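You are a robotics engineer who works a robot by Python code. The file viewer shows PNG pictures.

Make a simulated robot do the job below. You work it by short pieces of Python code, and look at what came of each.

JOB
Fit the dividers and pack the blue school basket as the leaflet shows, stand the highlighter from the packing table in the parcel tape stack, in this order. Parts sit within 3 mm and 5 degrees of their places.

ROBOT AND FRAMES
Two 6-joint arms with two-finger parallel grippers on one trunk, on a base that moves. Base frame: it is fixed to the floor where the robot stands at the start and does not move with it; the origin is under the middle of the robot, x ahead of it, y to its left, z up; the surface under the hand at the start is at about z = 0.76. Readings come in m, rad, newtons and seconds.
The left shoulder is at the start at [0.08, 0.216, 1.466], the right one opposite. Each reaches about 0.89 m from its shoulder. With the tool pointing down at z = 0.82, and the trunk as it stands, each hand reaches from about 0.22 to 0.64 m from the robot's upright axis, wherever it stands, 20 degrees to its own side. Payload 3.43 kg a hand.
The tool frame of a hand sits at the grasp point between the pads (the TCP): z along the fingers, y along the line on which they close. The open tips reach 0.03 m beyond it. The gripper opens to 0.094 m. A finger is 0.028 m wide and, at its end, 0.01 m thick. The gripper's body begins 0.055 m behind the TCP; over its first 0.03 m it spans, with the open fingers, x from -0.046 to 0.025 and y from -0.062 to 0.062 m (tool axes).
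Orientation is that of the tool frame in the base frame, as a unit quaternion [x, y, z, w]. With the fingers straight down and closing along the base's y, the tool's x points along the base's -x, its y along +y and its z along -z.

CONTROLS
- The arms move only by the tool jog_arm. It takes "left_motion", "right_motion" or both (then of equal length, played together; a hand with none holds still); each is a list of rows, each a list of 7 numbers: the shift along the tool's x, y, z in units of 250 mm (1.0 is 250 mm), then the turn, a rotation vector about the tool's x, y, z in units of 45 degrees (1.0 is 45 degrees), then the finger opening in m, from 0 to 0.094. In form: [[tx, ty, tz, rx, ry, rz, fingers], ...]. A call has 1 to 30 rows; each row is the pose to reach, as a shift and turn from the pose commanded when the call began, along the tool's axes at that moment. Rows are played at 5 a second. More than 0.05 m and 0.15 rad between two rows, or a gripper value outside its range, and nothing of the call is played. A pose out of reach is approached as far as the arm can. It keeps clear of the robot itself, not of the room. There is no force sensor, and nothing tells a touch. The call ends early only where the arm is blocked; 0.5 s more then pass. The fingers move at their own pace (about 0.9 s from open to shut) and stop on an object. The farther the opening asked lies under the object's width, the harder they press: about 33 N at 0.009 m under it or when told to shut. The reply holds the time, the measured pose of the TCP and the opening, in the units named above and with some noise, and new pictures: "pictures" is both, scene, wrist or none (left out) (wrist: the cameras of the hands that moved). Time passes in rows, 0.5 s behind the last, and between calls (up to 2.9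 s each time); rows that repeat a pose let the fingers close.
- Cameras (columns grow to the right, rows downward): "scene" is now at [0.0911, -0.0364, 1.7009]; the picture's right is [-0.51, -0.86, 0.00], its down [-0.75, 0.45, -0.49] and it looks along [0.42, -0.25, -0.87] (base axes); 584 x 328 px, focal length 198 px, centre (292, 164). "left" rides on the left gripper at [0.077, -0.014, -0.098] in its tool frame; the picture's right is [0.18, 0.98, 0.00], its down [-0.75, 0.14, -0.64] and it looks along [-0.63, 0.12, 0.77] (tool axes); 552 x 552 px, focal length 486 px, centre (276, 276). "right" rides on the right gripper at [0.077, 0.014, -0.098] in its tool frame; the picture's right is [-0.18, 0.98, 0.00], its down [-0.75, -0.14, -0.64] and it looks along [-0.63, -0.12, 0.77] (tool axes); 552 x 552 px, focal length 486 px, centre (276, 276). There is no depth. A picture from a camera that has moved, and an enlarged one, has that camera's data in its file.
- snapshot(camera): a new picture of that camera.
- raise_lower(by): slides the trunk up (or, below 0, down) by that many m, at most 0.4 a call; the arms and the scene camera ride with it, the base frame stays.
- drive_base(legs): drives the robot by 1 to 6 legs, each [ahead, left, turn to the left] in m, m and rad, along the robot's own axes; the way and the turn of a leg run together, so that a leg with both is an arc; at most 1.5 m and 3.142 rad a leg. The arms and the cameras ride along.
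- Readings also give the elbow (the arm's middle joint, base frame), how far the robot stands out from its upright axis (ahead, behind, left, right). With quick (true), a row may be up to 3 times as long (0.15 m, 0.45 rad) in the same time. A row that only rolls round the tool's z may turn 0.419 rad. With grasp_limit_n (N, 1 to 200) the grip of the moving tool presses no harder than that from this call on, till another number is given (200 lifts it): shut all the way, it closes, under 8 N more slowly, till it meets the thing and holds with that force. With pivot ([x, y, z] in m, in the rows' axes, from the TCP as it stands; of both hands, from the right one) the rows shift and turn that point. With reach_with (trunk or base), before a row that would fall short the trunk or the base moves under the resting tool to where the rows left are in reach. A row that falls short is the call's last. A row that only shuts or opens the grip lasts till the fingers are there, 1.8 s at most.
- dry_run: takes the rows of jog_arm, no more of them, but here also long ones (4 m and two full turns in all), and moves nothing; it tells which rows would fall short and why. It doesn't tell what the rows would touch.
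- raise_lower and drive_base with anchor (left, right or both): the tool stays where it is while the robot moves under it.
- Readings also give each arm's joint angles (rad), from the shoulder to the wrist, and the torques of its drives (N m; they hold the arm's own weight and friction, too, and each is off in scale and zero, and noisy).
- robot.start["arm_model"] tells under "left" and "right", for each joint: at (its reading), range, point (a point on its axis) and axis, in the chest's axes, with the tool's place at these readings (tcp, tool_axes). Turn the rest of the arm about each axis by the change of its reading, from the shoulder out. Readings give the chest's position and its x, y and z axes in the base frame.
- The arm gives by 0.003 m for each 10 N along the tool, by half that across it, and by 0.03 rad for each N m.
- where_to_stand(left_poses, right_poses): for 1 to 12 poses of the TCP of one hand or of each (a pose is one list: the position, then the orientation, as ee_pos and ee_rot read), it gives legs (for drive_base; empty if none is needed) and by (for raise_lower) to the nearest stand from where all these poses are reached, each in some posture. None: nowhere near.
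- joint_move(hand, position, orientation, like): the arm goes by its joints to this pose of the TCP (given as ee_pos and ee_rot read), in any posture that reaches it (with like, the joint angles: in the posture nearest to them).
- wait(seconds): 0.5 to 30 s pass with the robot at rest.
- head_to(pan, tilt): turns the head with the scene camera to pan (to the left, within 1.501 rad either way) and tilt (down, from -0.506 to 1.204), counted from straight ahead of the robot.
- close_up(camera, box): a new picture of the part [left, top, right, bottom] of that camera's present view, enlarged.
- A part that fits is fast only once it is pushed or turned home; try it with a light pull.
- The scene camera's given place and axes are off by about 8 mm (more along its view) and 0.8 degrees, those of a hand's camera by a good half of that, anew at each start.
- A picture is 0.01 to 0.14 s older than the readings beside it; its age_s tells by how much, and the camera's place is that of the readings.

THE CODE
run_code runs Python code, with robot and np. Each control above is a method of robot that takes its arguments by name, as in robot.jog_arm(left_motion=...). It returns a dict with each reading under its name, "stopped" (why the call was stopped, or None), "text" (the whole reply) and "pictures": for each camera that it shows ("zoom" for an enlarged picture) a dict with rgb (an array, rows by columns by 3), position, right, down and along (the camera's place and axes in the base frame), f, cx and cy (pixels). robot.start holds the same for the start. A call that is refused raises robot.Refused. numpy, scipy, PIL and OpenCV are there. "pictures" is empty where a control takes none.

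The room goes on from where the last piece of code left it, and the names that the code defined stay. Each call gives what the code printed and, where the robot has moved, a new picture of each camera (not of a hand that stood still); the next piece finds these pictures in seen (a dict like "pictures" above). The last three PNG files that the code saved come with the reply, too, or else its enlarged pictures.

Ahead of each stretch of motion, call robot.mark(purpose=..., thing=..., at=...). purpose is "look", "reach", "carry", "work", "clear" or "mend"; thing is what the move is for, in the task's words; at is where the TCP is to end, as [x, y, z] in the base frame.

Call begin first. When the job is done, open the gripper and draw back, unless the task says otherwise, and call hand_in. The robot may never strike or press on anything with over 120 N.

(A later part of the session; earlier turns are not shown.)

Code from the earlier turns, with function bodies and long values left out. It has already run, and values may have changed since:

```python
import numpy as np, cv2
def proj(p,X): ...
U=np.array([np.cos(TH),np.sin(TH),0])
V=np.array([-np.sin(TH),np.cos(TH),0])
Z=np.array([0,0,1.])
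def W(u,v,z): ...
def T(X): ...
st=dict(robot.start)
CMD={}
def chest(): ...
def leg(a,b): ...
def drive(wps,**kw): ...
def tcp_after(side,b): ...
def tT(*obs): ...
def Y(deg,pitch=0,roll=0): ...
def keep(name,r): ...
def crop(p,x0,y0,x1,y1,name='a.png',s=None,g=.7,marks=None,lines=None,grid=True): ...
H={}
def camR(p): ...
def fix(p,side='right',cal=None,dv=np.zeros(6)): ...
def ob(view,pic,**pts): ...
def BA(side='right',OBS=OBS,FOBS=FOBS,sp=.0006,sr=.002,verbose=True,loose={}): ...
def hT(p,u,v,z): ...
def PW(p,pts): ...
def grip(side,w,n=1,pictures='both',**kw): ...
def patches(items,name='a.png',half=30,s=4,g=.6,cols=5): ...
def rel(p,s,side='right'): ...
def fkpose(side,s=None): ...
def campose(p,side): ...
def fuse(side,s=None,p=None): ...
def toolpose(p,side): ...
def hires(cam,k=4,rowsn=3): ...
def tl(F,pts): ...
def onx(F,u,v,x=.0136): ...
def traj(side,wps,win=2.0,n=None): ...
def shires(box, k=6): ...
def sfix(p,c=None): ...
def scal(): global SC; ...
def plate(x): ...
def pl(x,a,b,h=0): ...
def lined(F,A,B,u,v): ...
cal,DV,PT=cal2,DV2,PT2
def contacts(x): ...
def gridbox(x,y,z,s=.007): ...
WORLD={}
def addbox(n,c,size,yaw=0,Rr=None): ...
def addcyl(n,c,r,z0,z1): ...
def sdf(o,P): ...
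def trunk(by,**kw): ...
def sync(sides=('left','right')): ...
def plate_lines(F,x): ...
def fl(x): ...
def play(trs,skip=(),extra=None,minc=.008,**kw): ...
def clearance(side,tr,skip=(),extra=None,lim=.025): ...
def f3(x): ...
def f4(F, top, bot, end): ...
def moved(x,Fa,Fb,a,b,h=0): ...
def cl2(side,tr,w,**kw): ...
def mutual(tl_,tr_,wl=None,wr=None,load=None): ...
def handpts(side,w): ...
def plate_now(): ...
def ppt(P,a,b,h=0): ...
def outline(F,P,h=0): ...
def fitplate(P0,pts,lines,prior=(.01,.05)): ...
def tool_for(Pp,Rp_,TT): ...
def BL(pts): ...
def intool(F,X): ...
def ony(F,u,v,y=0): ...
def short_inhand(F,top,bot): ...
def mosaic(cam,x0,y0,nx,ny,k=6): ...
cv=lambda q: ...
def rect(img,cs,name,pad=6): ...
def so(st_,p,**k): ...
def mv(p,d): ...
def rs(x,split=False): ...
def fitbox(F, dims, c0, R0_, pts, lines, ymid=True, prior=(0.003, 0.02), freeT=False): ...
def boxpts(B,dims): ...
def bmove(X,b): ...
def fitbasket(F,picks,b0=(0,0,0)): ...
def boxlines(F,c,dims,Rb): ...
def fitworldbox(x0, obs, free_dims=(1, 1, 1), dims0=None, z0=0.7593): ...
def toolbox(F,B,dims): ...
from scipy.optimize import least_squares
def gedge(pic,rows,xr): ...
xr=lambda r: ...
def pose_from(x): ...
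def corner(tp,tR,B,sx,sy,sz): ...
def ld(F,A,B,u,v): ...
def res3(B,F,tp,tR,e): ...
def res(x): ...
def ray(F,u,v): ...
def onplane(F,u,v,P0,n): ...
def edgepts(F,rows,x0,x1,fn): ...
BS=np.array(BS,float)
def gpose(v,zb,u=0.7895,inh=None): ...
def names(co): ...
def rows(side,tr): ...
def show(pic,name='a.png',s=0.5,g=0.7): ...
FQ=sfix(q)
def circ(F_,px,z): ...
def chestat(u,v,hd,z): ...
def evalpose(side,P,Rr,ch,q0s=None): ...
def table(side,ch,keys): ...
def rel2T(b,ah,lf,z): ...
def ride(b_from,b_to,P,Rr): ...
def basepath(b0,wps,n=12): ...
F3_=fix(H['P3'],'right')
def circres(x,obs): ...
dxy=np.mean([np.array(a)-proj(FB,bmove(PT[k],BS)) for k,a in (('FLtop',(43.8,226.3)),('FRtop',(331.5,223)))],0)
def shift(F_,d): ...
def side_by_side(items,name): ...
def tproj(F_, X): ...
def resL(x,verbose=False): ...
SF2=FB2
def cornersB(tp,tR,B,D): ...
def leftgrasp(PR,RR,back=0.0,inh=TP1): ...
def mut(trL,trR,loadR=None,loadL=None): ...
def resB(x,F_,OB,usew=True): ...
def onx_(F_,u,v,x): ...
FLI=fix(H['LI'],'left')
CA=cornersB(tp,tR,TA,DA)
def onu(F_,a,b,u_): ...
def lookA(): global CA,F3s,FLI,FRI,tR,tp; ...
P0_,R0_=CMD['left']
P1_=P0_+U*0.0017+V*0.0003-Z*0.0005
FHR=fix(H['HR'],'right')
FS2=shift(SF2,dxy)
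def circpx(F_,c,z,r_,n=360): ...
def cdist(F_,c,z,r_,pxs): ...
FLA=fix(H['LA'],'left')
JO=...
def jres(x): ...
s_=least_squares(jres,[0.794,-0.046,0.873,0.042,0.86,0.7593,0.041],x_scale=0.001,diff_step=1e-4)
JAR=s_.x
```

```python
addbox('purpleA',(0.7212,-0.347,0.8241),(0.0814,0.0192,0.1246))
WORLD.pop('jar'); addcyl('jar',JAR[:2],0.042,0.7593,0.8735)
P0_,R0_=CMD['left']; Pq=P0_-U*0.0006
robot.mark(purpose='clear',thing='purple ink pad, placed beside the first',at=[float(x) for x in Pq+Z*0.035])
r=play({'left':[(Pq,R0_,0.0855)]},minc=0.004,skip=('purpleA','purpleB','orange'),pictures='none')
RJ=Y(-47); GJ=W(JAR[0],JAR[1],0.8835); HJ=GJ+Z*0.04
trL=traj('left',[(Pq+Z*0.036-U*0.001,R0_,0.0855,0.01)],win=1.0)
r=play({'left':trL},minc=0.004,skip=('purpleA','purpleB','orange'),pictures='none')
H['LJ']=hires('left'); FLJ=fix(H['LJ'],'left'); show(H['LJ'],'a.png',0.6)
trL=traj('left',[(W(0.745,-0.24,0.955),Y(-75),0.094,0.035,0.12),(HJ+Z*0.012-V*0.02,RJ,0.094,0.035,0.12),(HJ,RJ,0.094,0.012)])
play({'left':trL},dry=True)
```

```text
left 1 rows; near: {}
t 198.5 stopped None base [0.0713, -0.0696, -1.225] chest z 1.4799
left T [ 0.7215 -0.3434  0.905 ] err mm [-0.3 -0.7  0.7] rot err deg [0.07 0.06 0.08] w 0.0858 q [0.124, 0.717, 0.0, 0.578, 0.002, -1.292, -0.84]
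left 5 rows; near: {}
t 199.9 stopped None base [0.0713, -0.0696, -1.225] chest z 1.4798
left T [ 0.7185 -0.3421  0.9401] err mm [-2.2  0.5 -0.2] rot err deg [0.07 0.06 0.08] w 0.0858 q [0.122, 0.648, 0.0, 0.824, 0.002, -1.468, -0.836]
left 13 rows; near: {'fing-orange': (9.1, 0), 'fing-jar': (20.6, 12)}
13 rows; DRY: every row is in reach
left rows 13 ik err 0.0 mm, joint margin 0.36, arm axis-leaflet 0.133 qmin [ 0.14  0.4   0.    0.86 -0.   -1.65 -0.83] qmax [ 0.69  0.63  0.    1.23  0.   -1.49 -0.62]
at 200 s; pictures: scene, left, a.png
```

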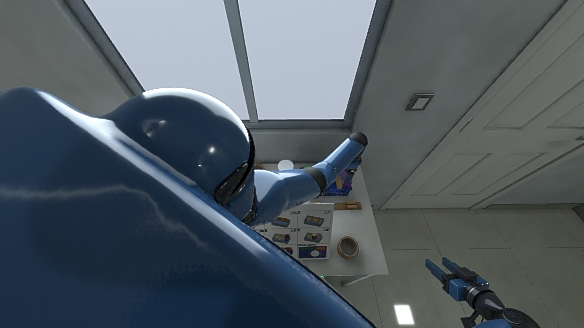

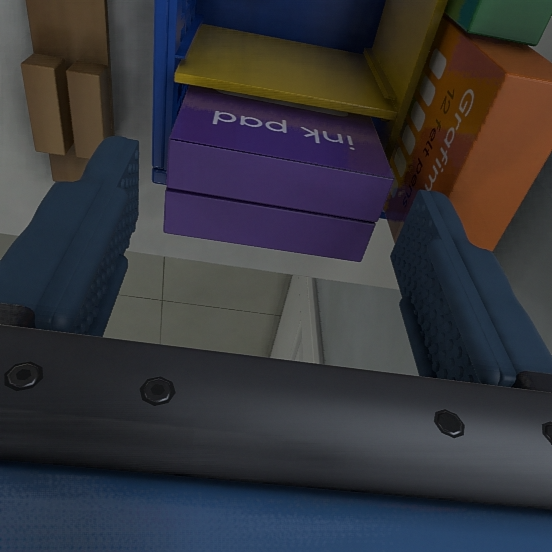

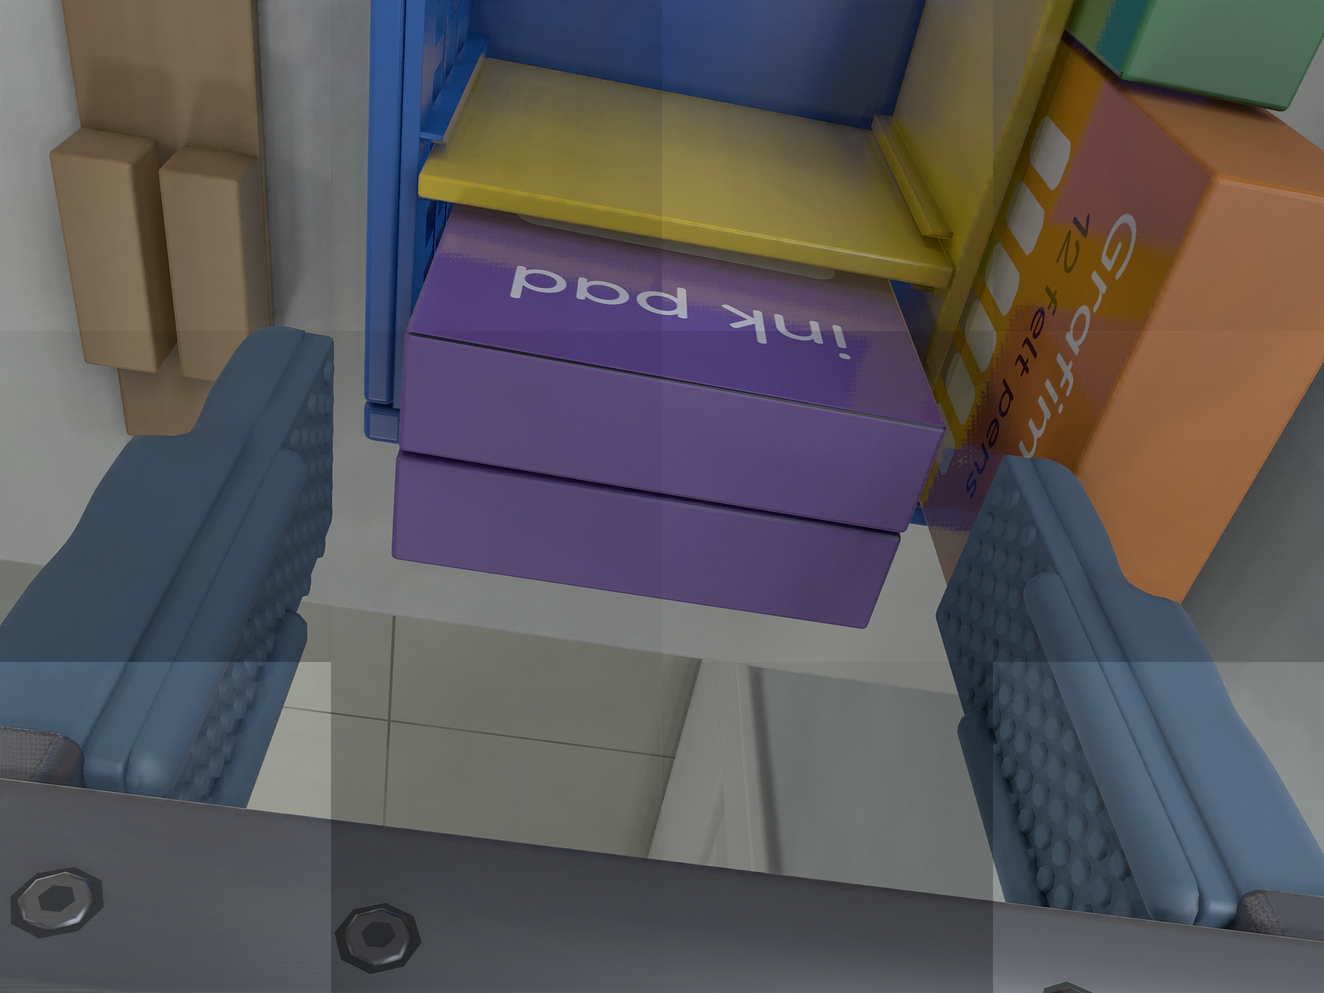

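```python
k_=1/0.6
print('a',[hT(FLJ,a*k_,b*k_,0.8864).round(4) for a,b in [(407,333),(946,428),(401,449),(907,531)]])
print('b',[hT(FLJ,a*k_,b*k_,0.8864).round(4) for a,b in [(398,455),(900,535),(392,558),(866,628)]])
print('front wall',hT(FLJ,421*k_,130*k_,0.8338).round(4),'short',hT(FLJ,419*k_,196*k_,0.8415).round(4),hT(FLJ,949*k_,287*k_,0.8415).round(4),'long',hT(FLJ,953*k_,265*k_,0.8415).round(4))
print('orange',hT(FLJ,1214*k_,179*k_,0.9025).round(4),'green',hT(FLJ,1122*k_,77*k_,0.8668).round(4),hT(FLJ,1286*k_,110*k_,0.8668).round(4))
robot.mark(purpose='reach',thing='red jar',at=[float(x) for x in GJ])
r=play({'left':trL})
H['LK']=hires('left'); FLK=fix(H['LK'],'left')
C_,_=circpx(FLK,JAR[:2],JAR[2],JAR[3],24)
crop(FLK,0,0,2208,1656,'a.png',s=0.6,marks=[tuple(c) for c in C_])
```

```text
a [array([ 0.681 , -0.3382,  0.8864]), array([ 0.762 , -0.339 ,  0.8864]), array([ 0.6808, -0.3574,  0.8864]), array([ 0.762 , -0.358 ,  0.8864])]
b [array([ 0.6804, -0.3585,  0.8864]), array([ 0.7611, -0.3589,  0.8864]), array([ 0.6801, -0.3782,  0.8864]), array([ 0.7613, -0.3785,  0.8864])]
front wall [ 0.6742 -0.3265  0.8338] short [ 0.6755 -0.3349  0.8415] [ 0.7696 -0.334   0.8415] long [ 0.7689 -0.3301  0.8415]
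orange [ 0.7762 -0.294   0.9025] green [ 0.7751 -0.2917  0.8668] [ 0.7999 -0.2916  0.8668]
left 13 rows; near: {'fing-orange': (9.1, 0), 'fing-jar': (20.6, 12)}
t 202.8 stopped None base [0.0713, -0.0696, -1.225] chest z 1.4798
left T [ 0.7919 -0.0472  0.9242] err mm [-1.4  0.3  0.7] rot err deg [-0.33  0.08  0.22] w 0.0936 q [0.696, 0.398, 0.0, 1.187, 0.005, -1.587, -0.648]
at 203 s; pictures: scene, left, a.png
```

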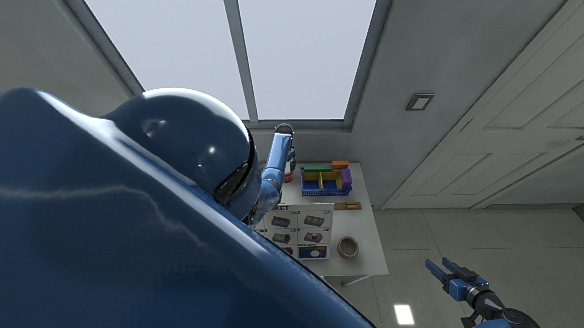

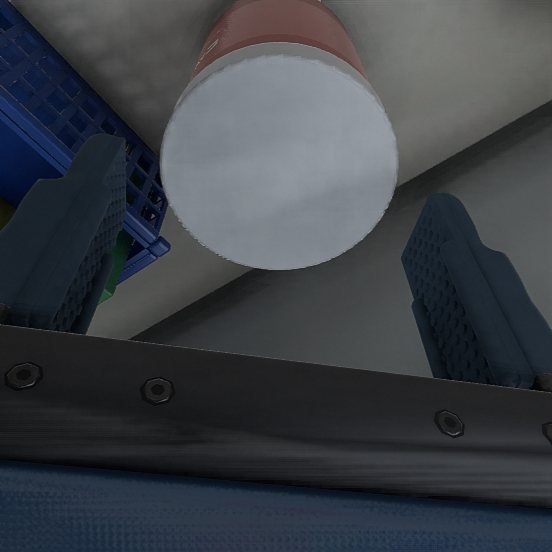

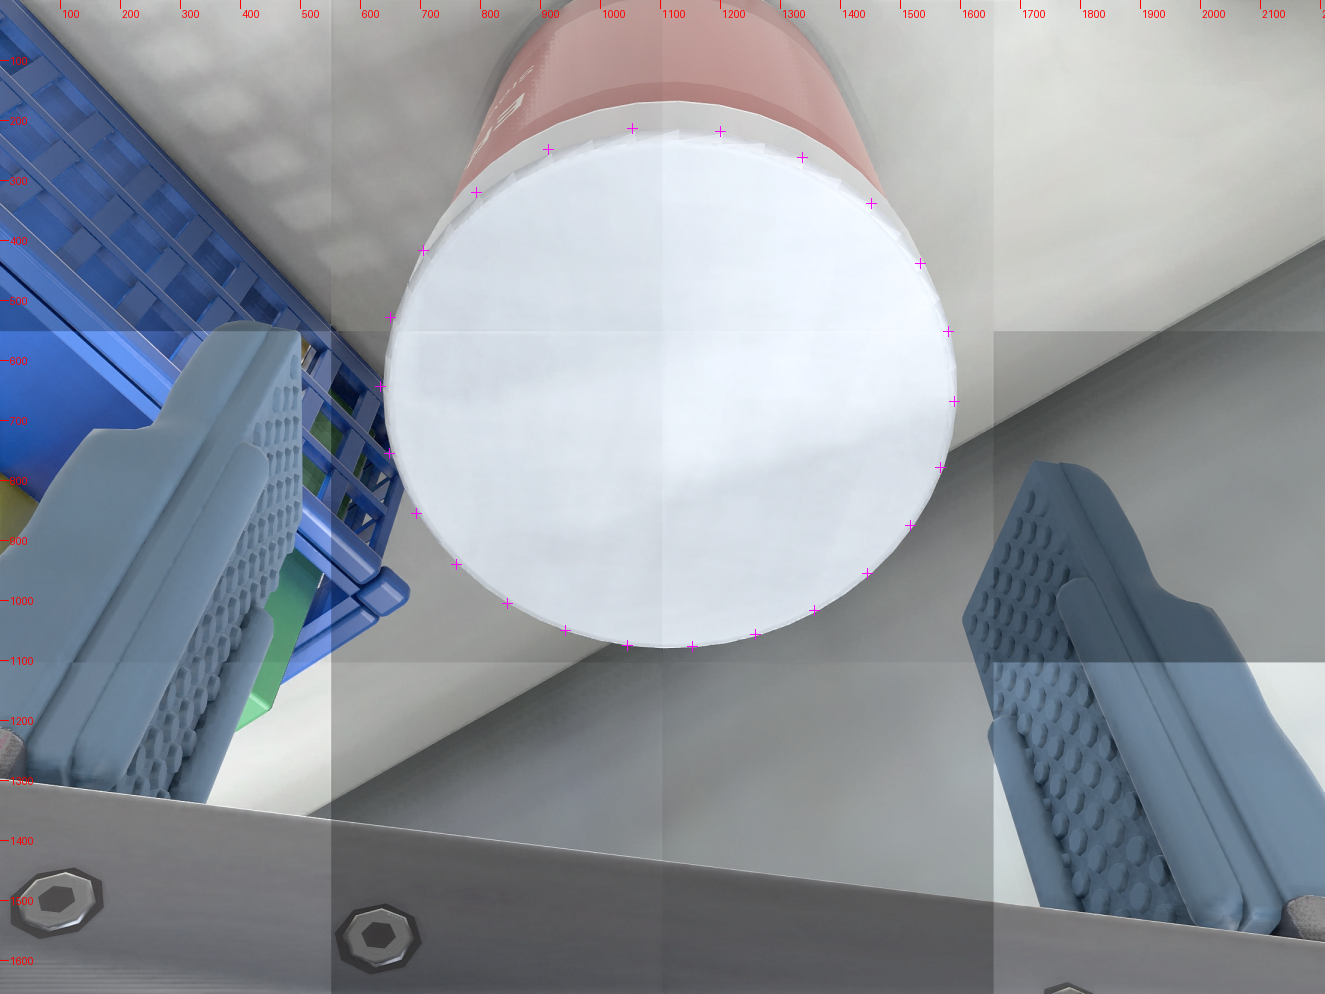

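```python
tp,tR=H['LK']['fused']
tgt=W(JAR[0]+0.0004,JAR[1]+0.0001,0.8835)
P0_,R0_=CMD['left']; P1_=P0_+(tgt-tp)
trL=traj('left',[(P0_+(P1_-P0_)*np.array([1,1,0.3]),R0_,0.094,0.01),(P1_,R0_,0.094,0.01)],win=1.0)
r=play({'left':trL},skip=('jar',),pictures='none')
H['LL']=hires('left'); tp,tR=H['LL']['fused']; FLL=fix(H['LL'],'left')
print('jar in tool',tR.inv().apply(W(JAR[0],JAR[1],JAR[2])-tp).round(4))
C_,_=circpx(FLL,JAR[:2],JAR[2],JAR[3],24)
crop(FLL,0,0,2208,1656,'a.png',s=0.6,marks=[tuple(c) for c in C_])
```

```text
left 5 rows; near: {}
t 204.3 stopped None base [0.0713, -0.0696, -1.225] chest z 1.4798
left T [ 0.7927 -0.0467  0.8853] err mm [-2.7  1.2  1.5] rot err deg [-0.22  0.05  0.22] w 0.0936 q [0.695, 0.428, 0.0, 1.018, 0.003, -1.445, -0.648]
jar in tool [ 0.0001 -0.0001  0.0109]
at 204 s; pictures: scene, left, a.png
```

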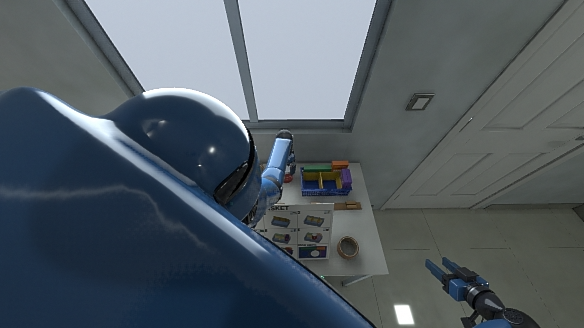

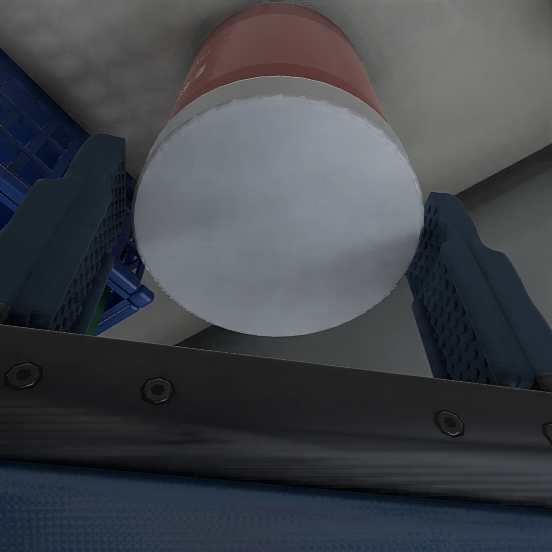

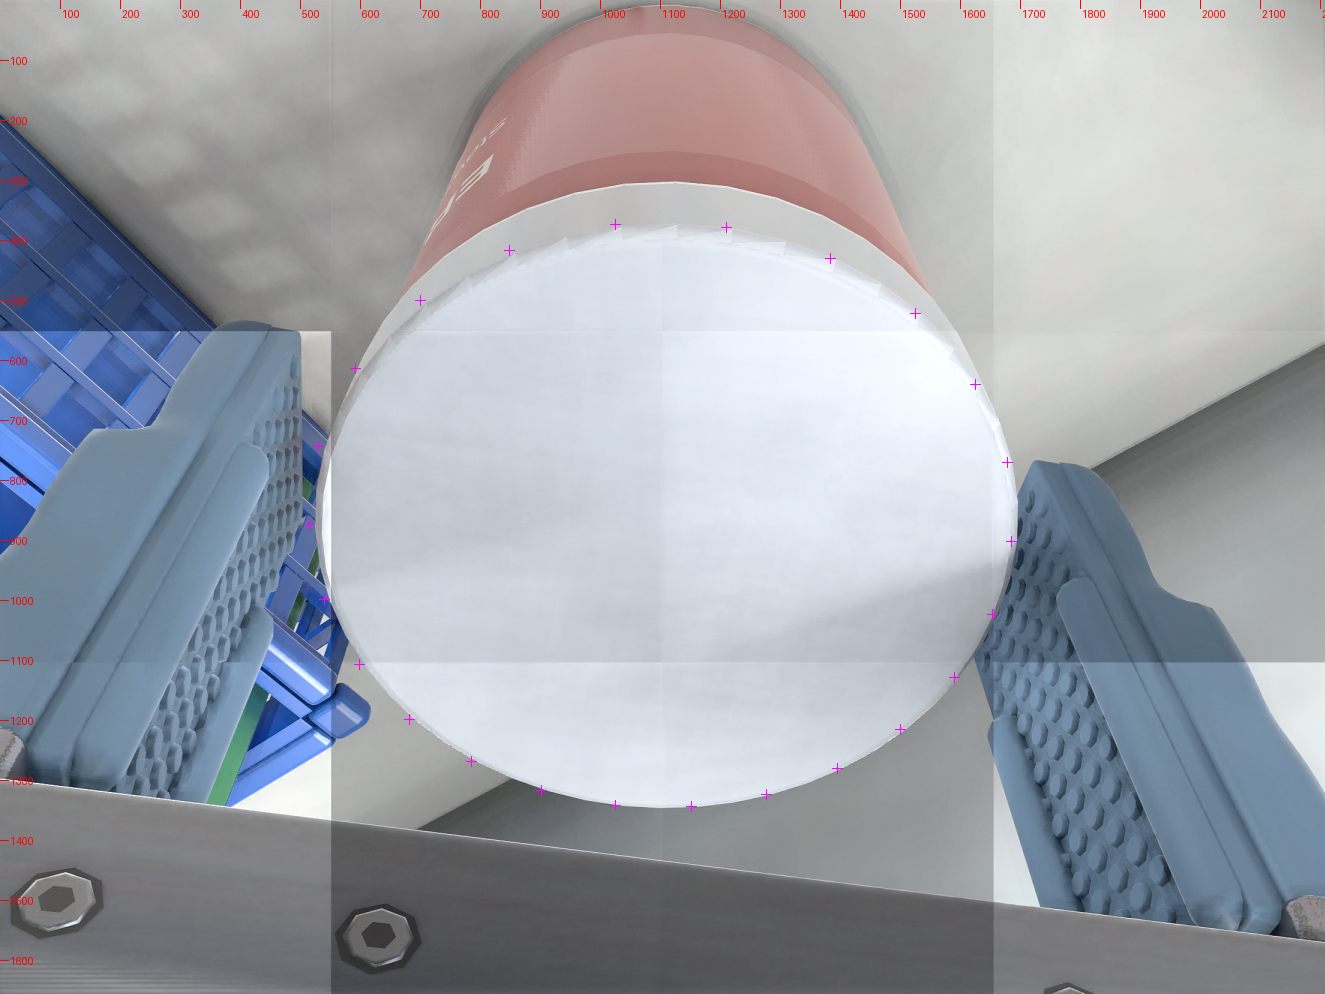

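```python
P0_,R0_=CMD['left']; P0_=P0_+R0_.apply([0,0.0006,0])
r=play({'left':[(P0_,R0_,0.0)]},skip=('jar',),grasp_limit_n=40,pictures='none')
H['LM']=hires('left'); print(st['left_joint torques'])
WORLD.pop('jar')
robot.mark(purpose='carry',thing='red jar into the middle compartment',at=[float(x) for x in W(0.7215,-0.2835,0.887)])
r=play({'left':traj('left',[(P0_+Z*0.02,R0_,0.0,0.007)],win=1.0)},pictures='none')
H['LN']=hires('left'); print(st['left_joint torques'])
FLM=fix(H['LM'],'left');FLN=fix(H['LN'],'left')
side_by_side([(FLM,(450,0,1750,1400),0.6),(FLN,(450,0,1750,1400),0.6)],'a.png')
```

```text
left 1 rows; near: {}
t 205.9 stopped None base [0.0713, -0.0696, -1.225] chest z 1.4799
left T [ 0.7964 -0.0461  0.8839] err mm [0.6 1.4 0.1] rot err deg [-0.22  0.05  0.22] w 0.0839 q [0.696, 0.433, 0.0, 1.007, 0.003, -1.442, -0.649]
[-0.85, 15.01, 0.32, 6.68, 0.07, 0.24, 0.14]
left 4 rows; near: {}
t 207.0 stopped None base [0.0712, -0.0696, -1.225] chest z 1.4798
left T [ 0.7953 -0.0472  0.9022] err mm [-0.5  0.3 -1.6] rot err deg [-0.22  0.05  0.22] w 0.0839 q [0.695, 0.415, 0.0, 1.096, 0.003, -1.511, -0.648]
[-1.07, 16.73, 0.44, 8.7, 0.0, -0.13, 0.16]
at 207 s; pictures: scene, left, a.png
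```

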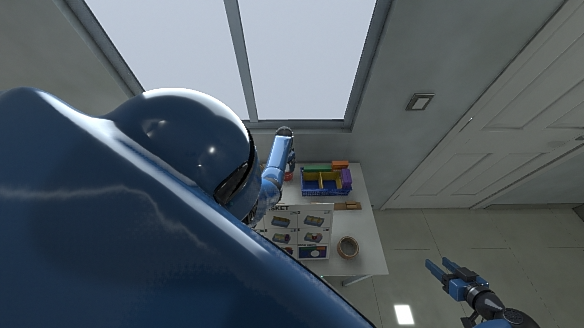

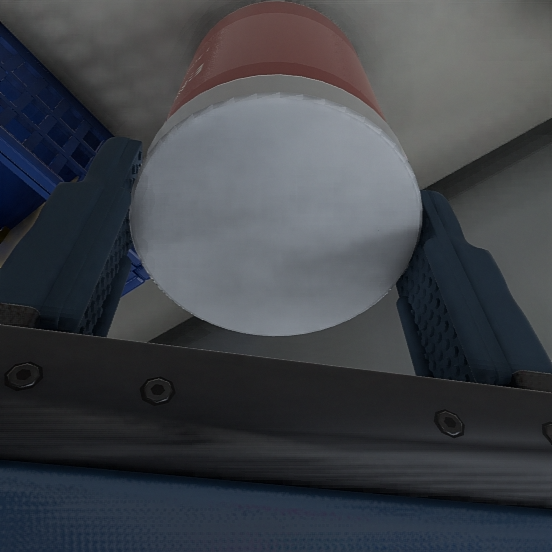

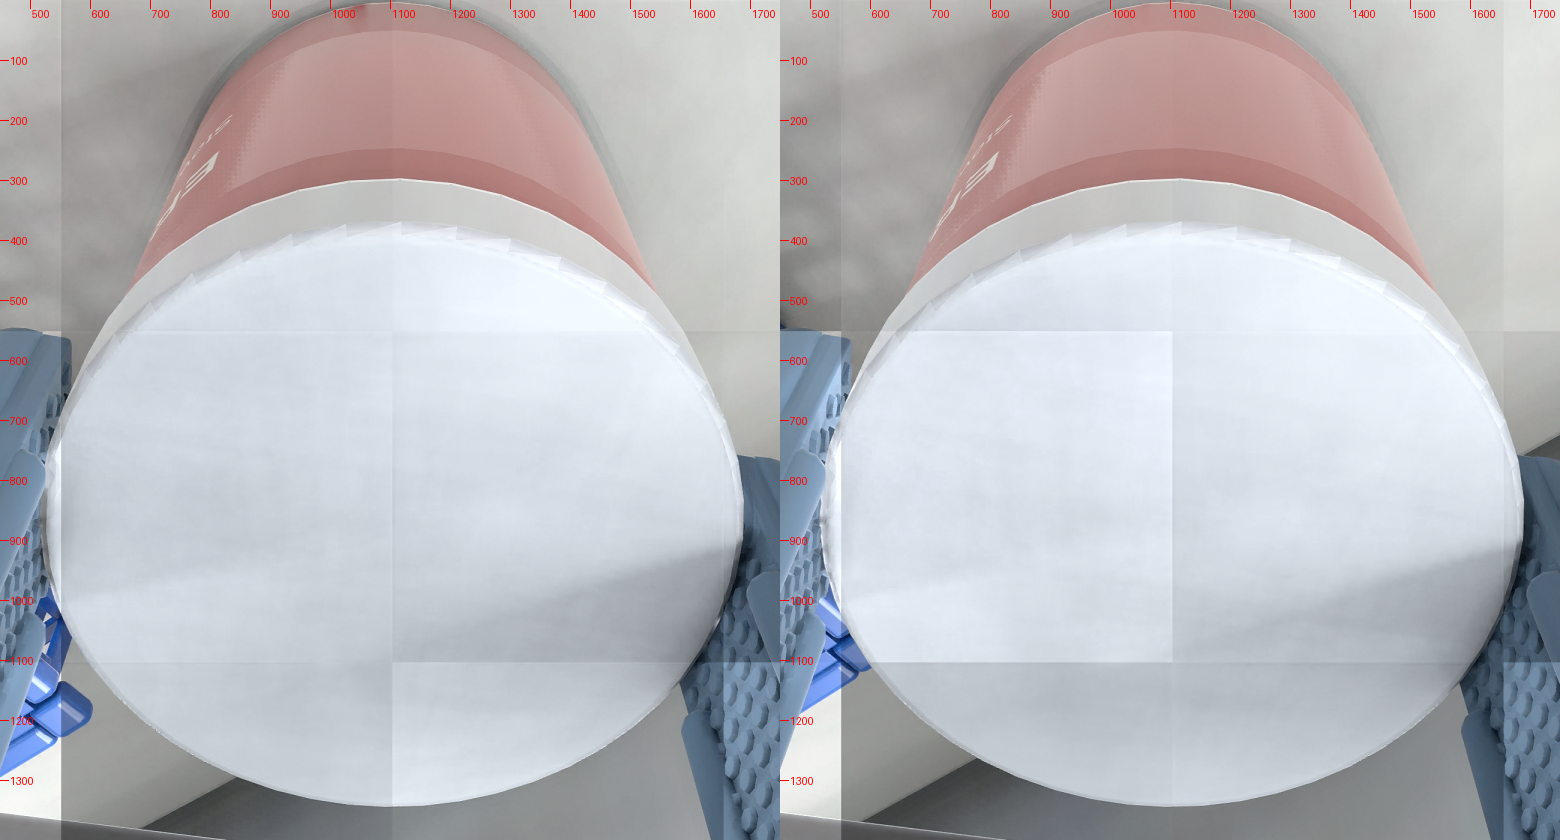

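```python
def cylpts(r_,z0,z1,x=0,y=0,nz=8):
    a=np.linspace(0,2*np.pi,36,endpoint=False)
    return np.vstack([np.c_[x+r_*np.cos(a),y+r_*np.sin(a),np.full(36,z)] for z in np.linspace(z0,z1,nz)]+[np.c_[x+r_*f*np.cos(a),y+r_*f*np.sin(a),np.full(36,z1)] for f in (0.3,0.65)])
LJ_=cylpts(0.042,0.0105,0.1247)
P0_,R0_=CMD['left']
PJ=W(0.7215,-0.2830,0.7618+0.1247); HJ2=PJ+Z*0.093
trL=traj('left',[(W(0.775,-0.05,0.955),R0_,0.0,0.025),(W(0.725,-0.085,0.995),R0_,0.0,0.03),(W(0.716,-0.22,0.997),R0_,0.0,0.035),(HJ2+Z*0.008+V*0.008,R0_,0.0,0.025),(HJ2,R0_,0.0,0.008)])
r=play({'left':trL},extra=LJ_)
H['LO']=hires('left'); FLO=fix(H['LO'],'left'); tp,tR=H['LO']['fused']
print('jar bottom',T(tp+tR.apply([0.0003,0,0.1247])),'top',T(tp+tR.apply([0.0003,0,0.0105])))
crop(FLO,0,0,2208,1656,'a.png',s=0.6,marks=[tuple(proj(FLO,bmove(PT[k],BS))) for k in PT if k[0] in 'rF'])
H['RO']=hires('right'); FRO=fix(H['RO'],'right')
cb=T(tp+tR.apply([0.0003,0,0.1247])); C_,_=circpx(FRO,cb[:2],cb[2],0.0385,24)
crop(FRO,1600,200,2208,1200,'b.png',s=1.3,marks=[tuple(c) for c in C_])
```

```text
left 15 rows; near: {'load-purpleA': (12.5, 14), 'load-green': (12.9, 14), 'load-shortB': (13.5, 14), 'load-orange': (13.9, 14), 'load-shortA': (14.1, 14), 'load-long': (14.3, 14), 'load-bfront': (20.8, 14)}
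t 210.8 stopped None base [0.0713, -0.0696, -1.225] chest z 1.4798
left T [ 0.7209 -0.2825  0.9791] err mm [-0.6  0.5 -0.4] rot err deg [-0.22  0.05  0.22] w 0.0839 q [0.209, 0.492, 0.0, 1.215, 0.003, -1.705, -0.161]
jar bottom [ 0.7207 -0.2833  0.8543] top [ 0.7208 -0.2829  0.9685]
at 211 s; pictures: scene, left, a.png, b.png
```

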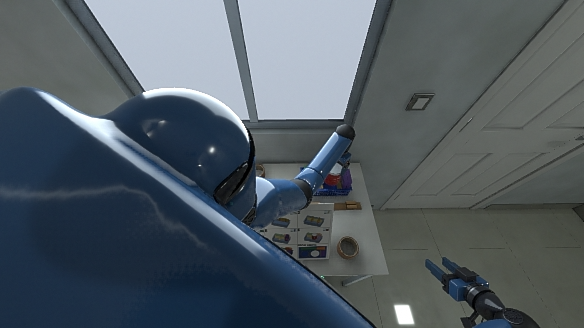

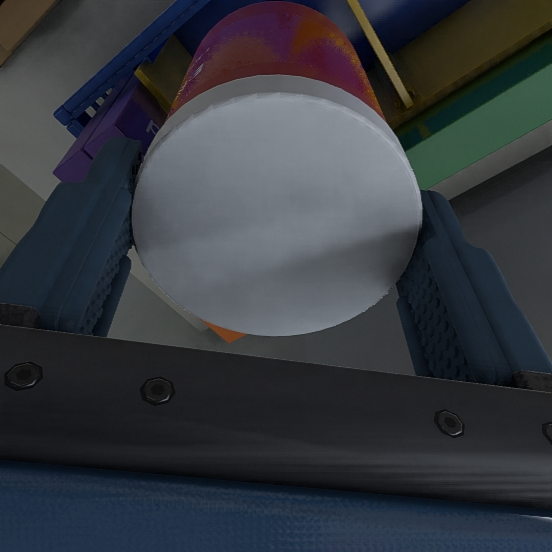

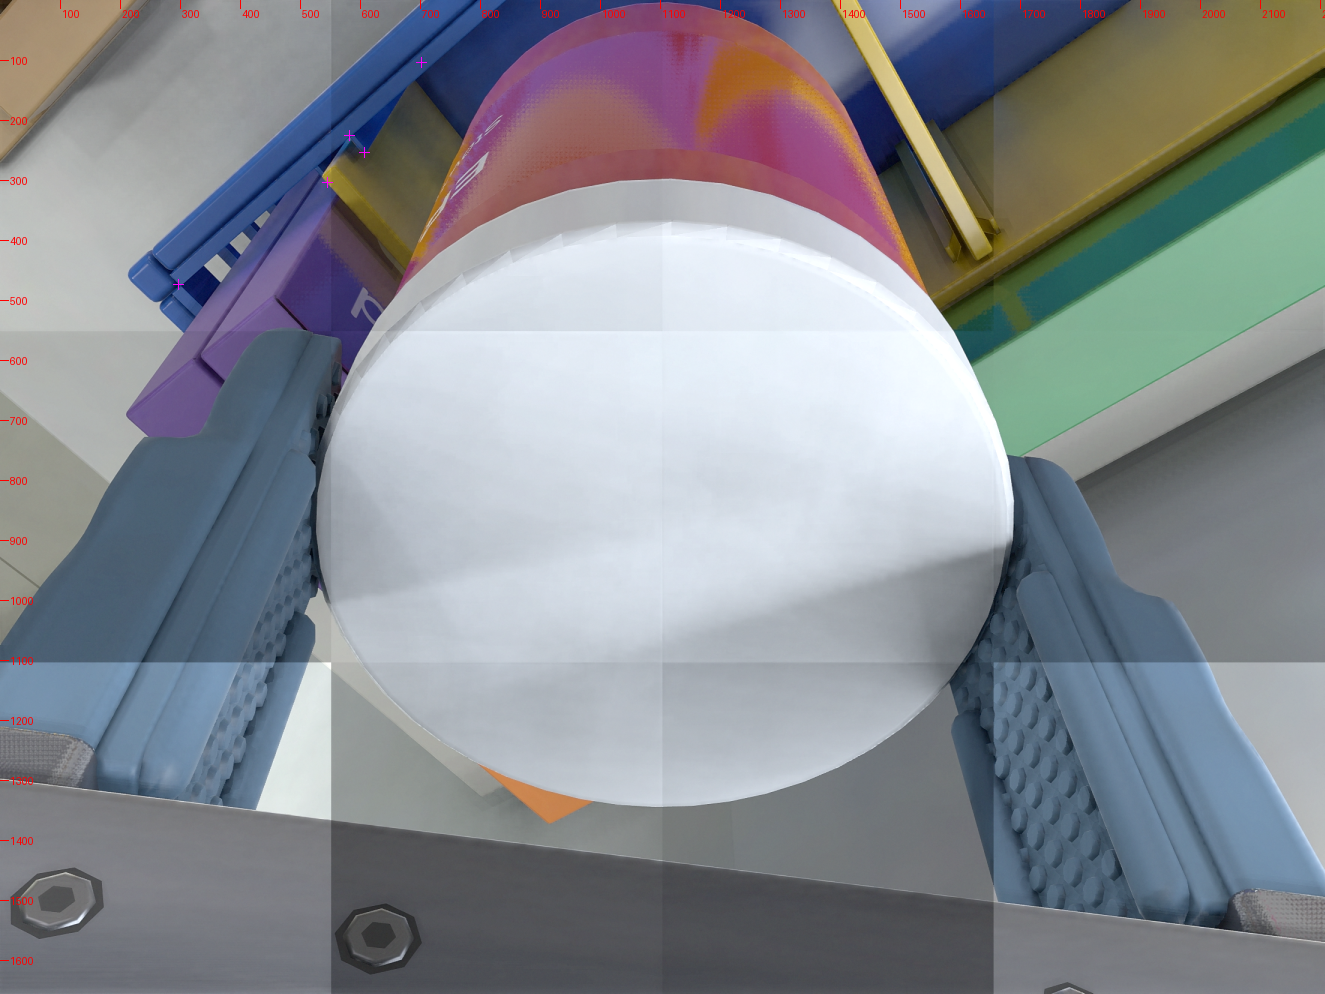

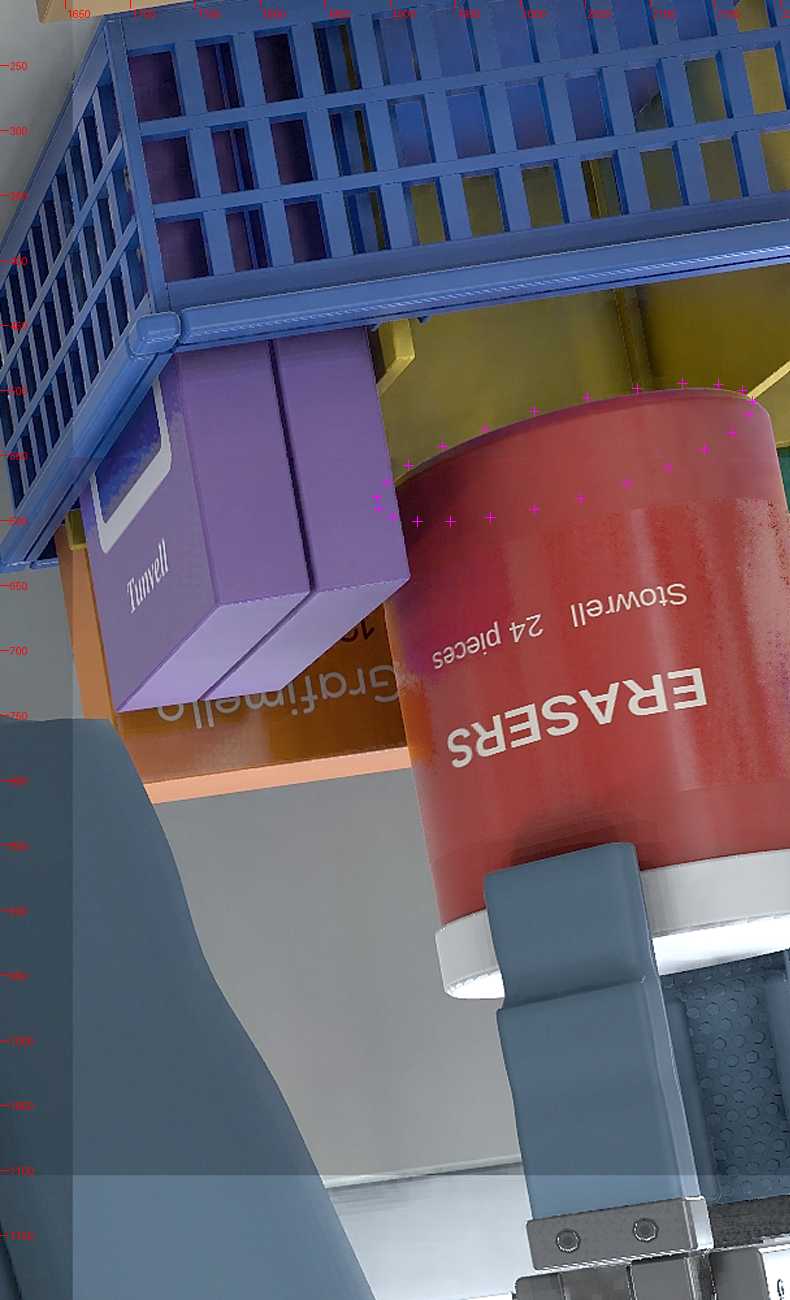

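```python
P0_,R0_=CMD['left']; P1_=P0_+U*0.0016+V*0.0002-Z*0.0925
trL=traj('left',[(P0_+U*0.0012-Z*0.022,R0_,0.0,0.009),(P1_+Z*0.012,R0_,0.0,0.018),(P1_,R0_,0.0,0.005)])
r=play({'left':trL},minc=0.002,pictures='none')
H['LP']=hires('left'); FLO=fix(H['LP'],'left'); tp,tR=H['LP']['fused']
print('jar bottom',T(tp+tR.apply([0.0003,0,0.1247])),'top',T(tp+tR.apply([0.0003,0,0.0105])),st['left_joint torques'])
crop(FLO,0,0,2208,1656,'a.png',s=0.6,marks=[tuple(proj(FLO,bmove(PT[k],BS))) for k in PT if k[0] in 'rF'])
H['RO']=hires('right'); FRO=fix(H['RO'],'right')
crop(FRO,1600,200,2208,1000,'b.png',s=1.3)
```

```text
left 11 rows; near: {}
t 213.3 stopped None base [0.0713, -0.0696, -1.225] chest z 1.4799
left T [ 0.7229 -0.2828  0.8889] err mm [-0.2 -0.   1.9] rot err deg [-0.22  0.05  0.22] w 0.0839 q [0.211, 0.545, 0.0, 0.833, 0.003, -1.377, -0.164]
jar bottom [ 0.7216 -0.2829  0.7624] top [ 0.7219 -0.2825  0.8766] [-0.26, 18.59, 0.26, 7.94, 0.06, 0.0, 0.09]
at 213 s; pictures: scene, left, a.png, b.png
```

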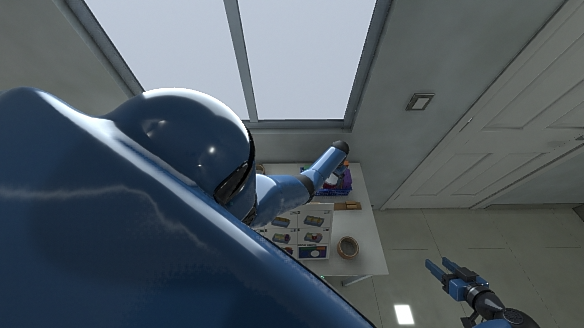

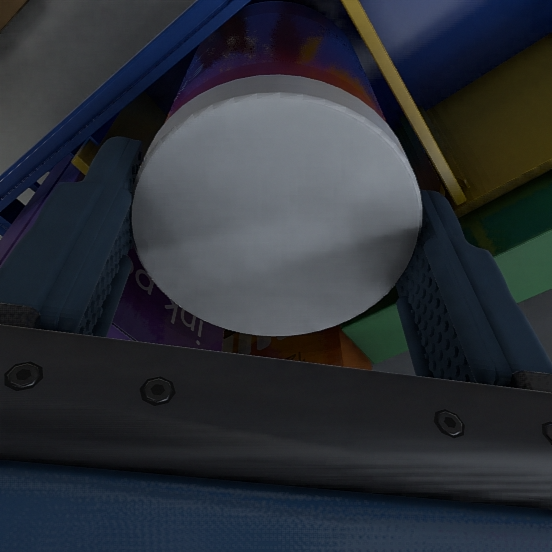

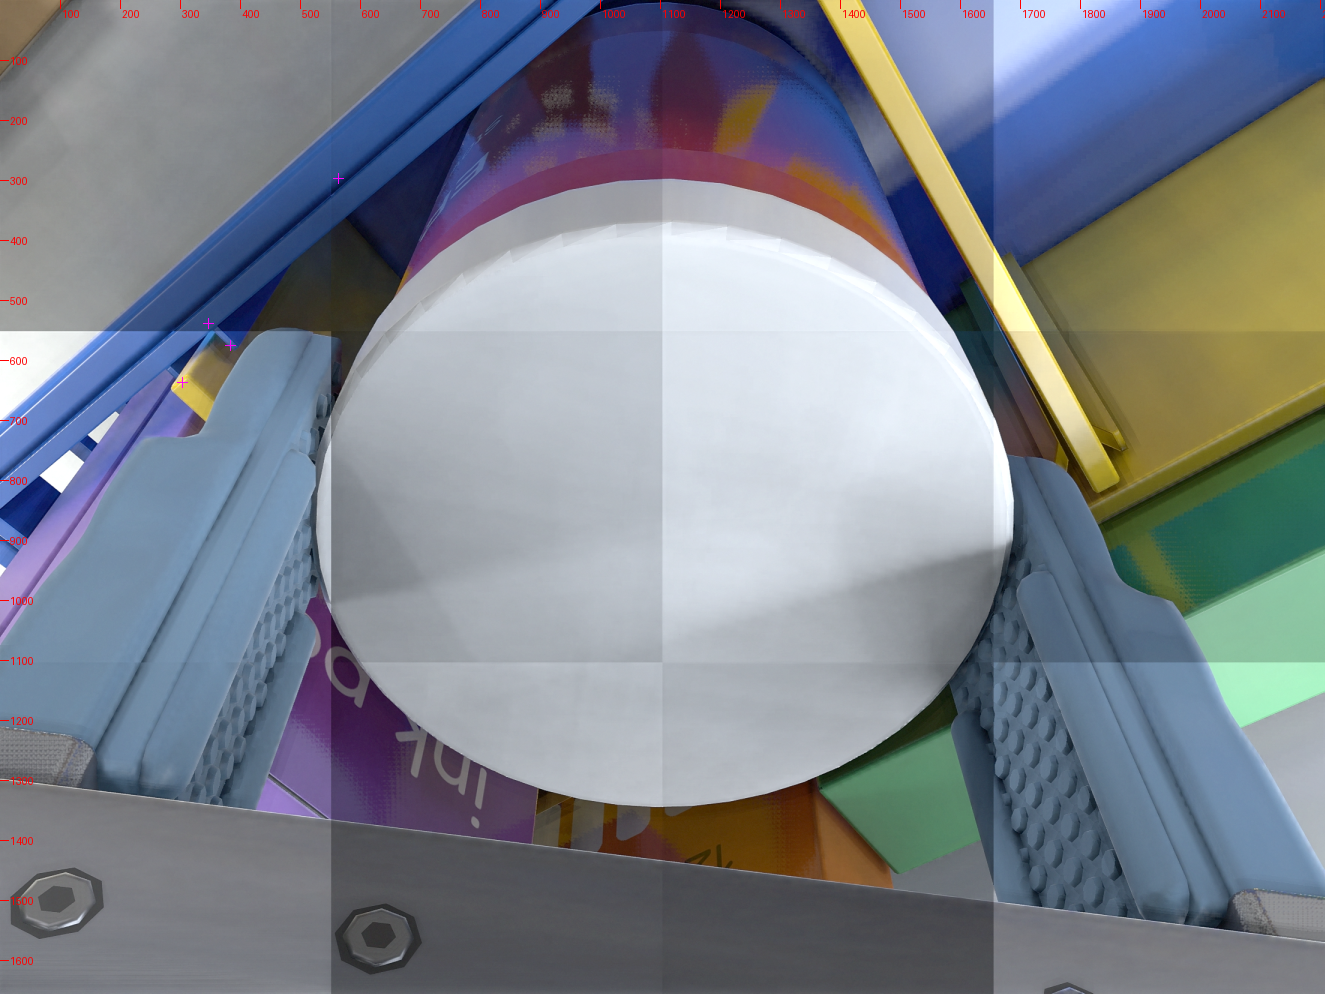

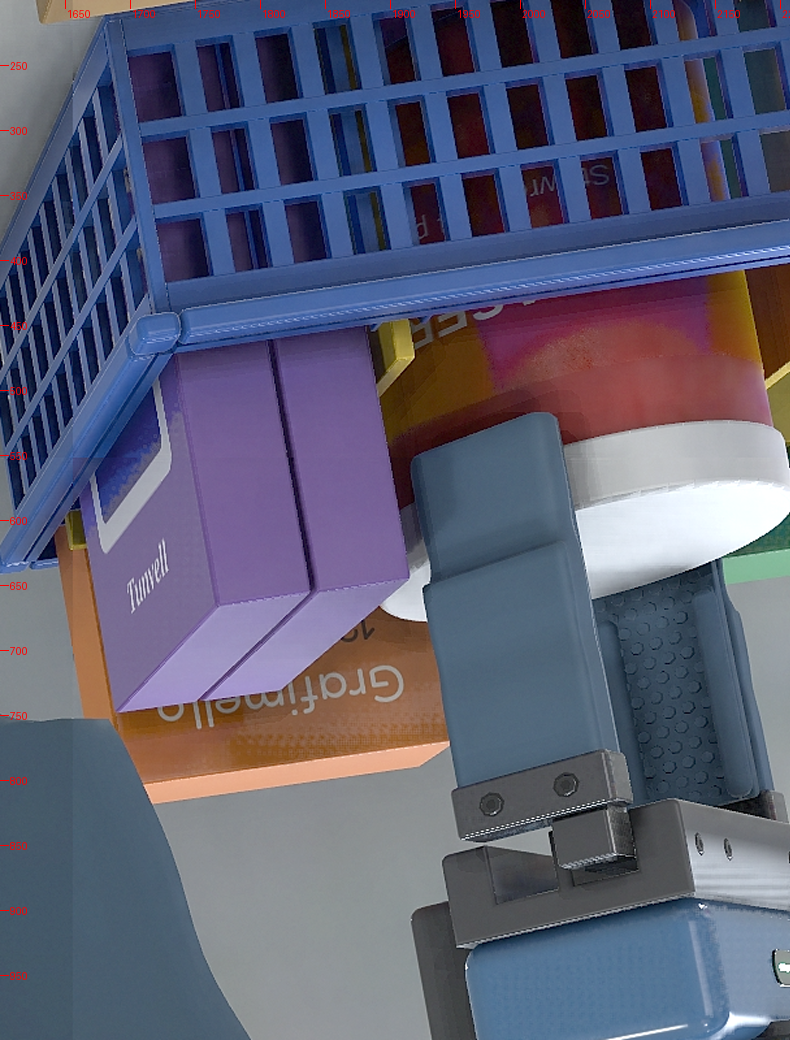

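```python
P0_,R0_=CMD['left']; Pq=P0_-Z*0.0008
robot.mark(purpose='clear',thing='red jar',at=[float(x) for x in Pq+Z*0.04])
r=play({'left':[(Pq,R0_,0.0),(Pq,R0_,0.0895)]},minc=0.0005,pictures='none')
addcyl('jar',(0.7217,-0.2828),0.042,0.7618,0.876)
for yw in (0,-30,-47,-60,-90):
    clearance('left',[(W(0.722,-0.184,0.817),Y(yw),0.05)],lim=0.015)
for nm,P_,R_ in [('t1',W(0.8122,0.1159,0.814),Y(-60)),('t1p',W(0.722,-0.184,0.817),Y(-60)),('t2',W(0.397,-0.325,0.814),Y(-30)),('t2p',W(0.722,-0.184,0.865),Y(-30))]:
    q_,e,mg,cl,_=evalpose('left',P_,R_,chest()); print(nm,'err %.0f mg %.2f cl %.3f'%(e*1000,mg,cl),q_.round(2))
```

```text
left 2 rows; near: {'fing-purpleA': (3.3, 1), 'fing-green': (3.3, 1), 'fing-long': (14.2, 1), 'fing-shortB': (14.2, 1), 'fing-shortA': (14.2, 1), 'fing-bfront': (21.7, 1), 'fing-purpleB': (24.3, 1)}
t 214.4 stopped None base [0.0713, -0.0696, -1.225] chest z 1.4798
left T [ 0.7222 -0.2816  0.8868] err mm [-0.9  1.2  0.6] rot err deg [-0.22  0.05  0.22] w 0.0899 q [0.211, 0.545, 0.0, 0.829, 0.003, -1.372, -0.164]
left 1 rows; near: {'body-jar': (-4.0, 0), 'fing-bL': (7.2, 0), 'fing-shortB': (8.1, 0), 'body-green': (10.0, 0)}
left 1 rows; near: {'body-jar': (-4.0, 0), 'body-green': (5.5, 0), 'fing-bL': (5.6, 0), 'fing-shortB': (6.6, 0), 'fing-bfront': (14.7, 0)}
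left 1 rows; near: {'body-jar': (4.3, 0), 'body-green': (5.4, 0), 'fing-bfront': (7.9, 0), 'fing-long': (9.1, 0), 'fing-bL': (9.8, 0), 'fing-shortB': (10.8, 0)}
left 1 rows; near: {'body-jar': (0.9, 0), 'fing-bfront': (5.0, 0), 'body-green': (5.4, 0), 'fing-long': (6.2, 0), 'fing-green': (12.3, 0)}
left 1 rows; near: {'body-green': (5.4, 0), 'fing-bfront': (6.6, 0), 'fing-long': (7.7, 0), 'body-jar': (7.8, 0), 'fing-green': (13.9, 0)}
t1 err 4 mg 0.18 cl 0.200 [ 1.02  0.73  0.    0.22 -0.   -0.95 -1.2 ]
t1p err 0 mg 0.75 cl 0.104 [ 0.38  0.43  0.    0.78 -0.   -1.22 -0.56]
t2 err 0 mg 0.65 cl 0.104 [-0.46  0.09  0.    1.26  0.   -1.36  0.8 ]
t2p err 0 mg 0.59 cl 0.106 [ 0.38  0.36  0.    1.06 -0.   -1.42 -0.03]
at 214 s; pictures: scene, left
```

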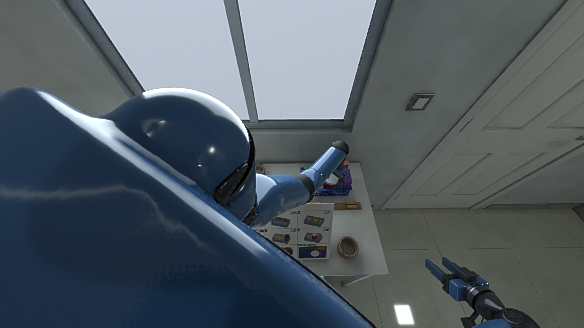

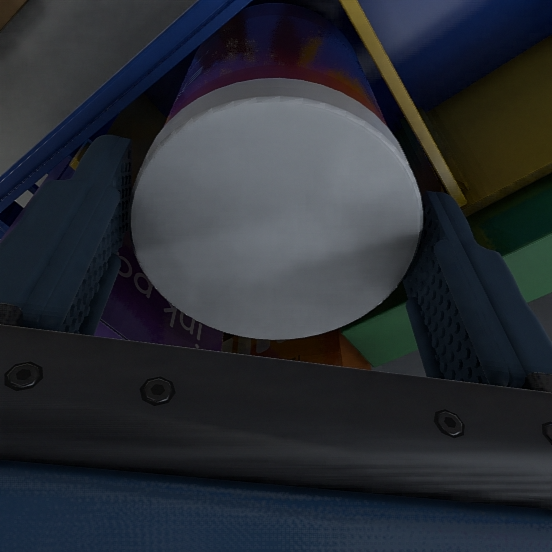

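```python
P0_,R0_=CMD['left']
T1=np.array([0.8122,0.1159]); GT=W(*T1,0.814)
trL=traj('left',[(P0_+Z*0.042,R0_,0.0895,0.012)],win=1.0)
r=play({'left':trL},skip=('jar',),minc=0.002,pictures='none')
H['LQ']=hires('left'); FLQ=fix(H['LQ'],'left')
C_,_=circpx(FLQ,(0.7215,-0.2830),0.876,0.042,24)
crop(FLQ,0,0,2208,1656,'b.png',s=0.5,marks=[tuple(c) for c in C_]+[tuple(proj(FLQ,bmove(PT[k],BS))) for k in PT if k[0] in 'rF'])
robot.mark(purpose='reach',thing='parcel tape roll by the wall',at=[float(x) for x in GT])
trL=traj('left',[(W(0.745,-0.16,0.94),R0_,0.03,0.035),(W(0.80,0.07,0.905),R0_,0.03,0.04),(GT+Z*0.068,R0_,0.03,0.02)])
r=play({'left':trL},pictures='none')
r=trunk(-0.022)
H['LR']=hires('left'); FLR=fix(H['LR'],'left')
C_,_=circpx(FLR,T1,0.808,0.0443,24)
crop(FLR,0,0,2208,1656,'a.png',s=0.6,marks=[tuple(c) for c in C_])
```

```text
left 5 rows; near: {'fing-green': (3.3, 0), 'fing-purpleA': (3.7, 0), 'fing-long': (19.1, 0), 'fing-shortB': (19.1, 0), 'fing-shortA': (19.1, 0), 'fing-purpleB': (24.4, 0)}
t 215.9 stopped None base [0.0713, -0.0696, -1.225] chest z 1.4798
left T [ 0.7229 -0.2822  0.928 ] err mm [-0.2  0.6 -0.2] rot err deg [-0.22  0.05  0.22] w 0.0899 q [0.211, 0.508, 0.0, 1.028, 0.003, -1.534, -0.164]
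left 15 rows; near: {'fing-jar': (23.0, 0)}
t 219.7 stopped None base [0.0713, -0.0696, -1.225] chest z 1.4798
left T [0.8114 0.1168 0.8831] err mm [-0.8  0.9  1.1] rot err deg [-0.22  0.05  0.22] w 0.0298 q [1.021, 0.492, 0.0, 0.906, 0.003, -1.398, -0.974]
t 220.4 stopped None base [0.0713, -0.0696, -1.225] chest z 1.4557
at 220 s; pictures: scene, right, left, b.png, a.png
```

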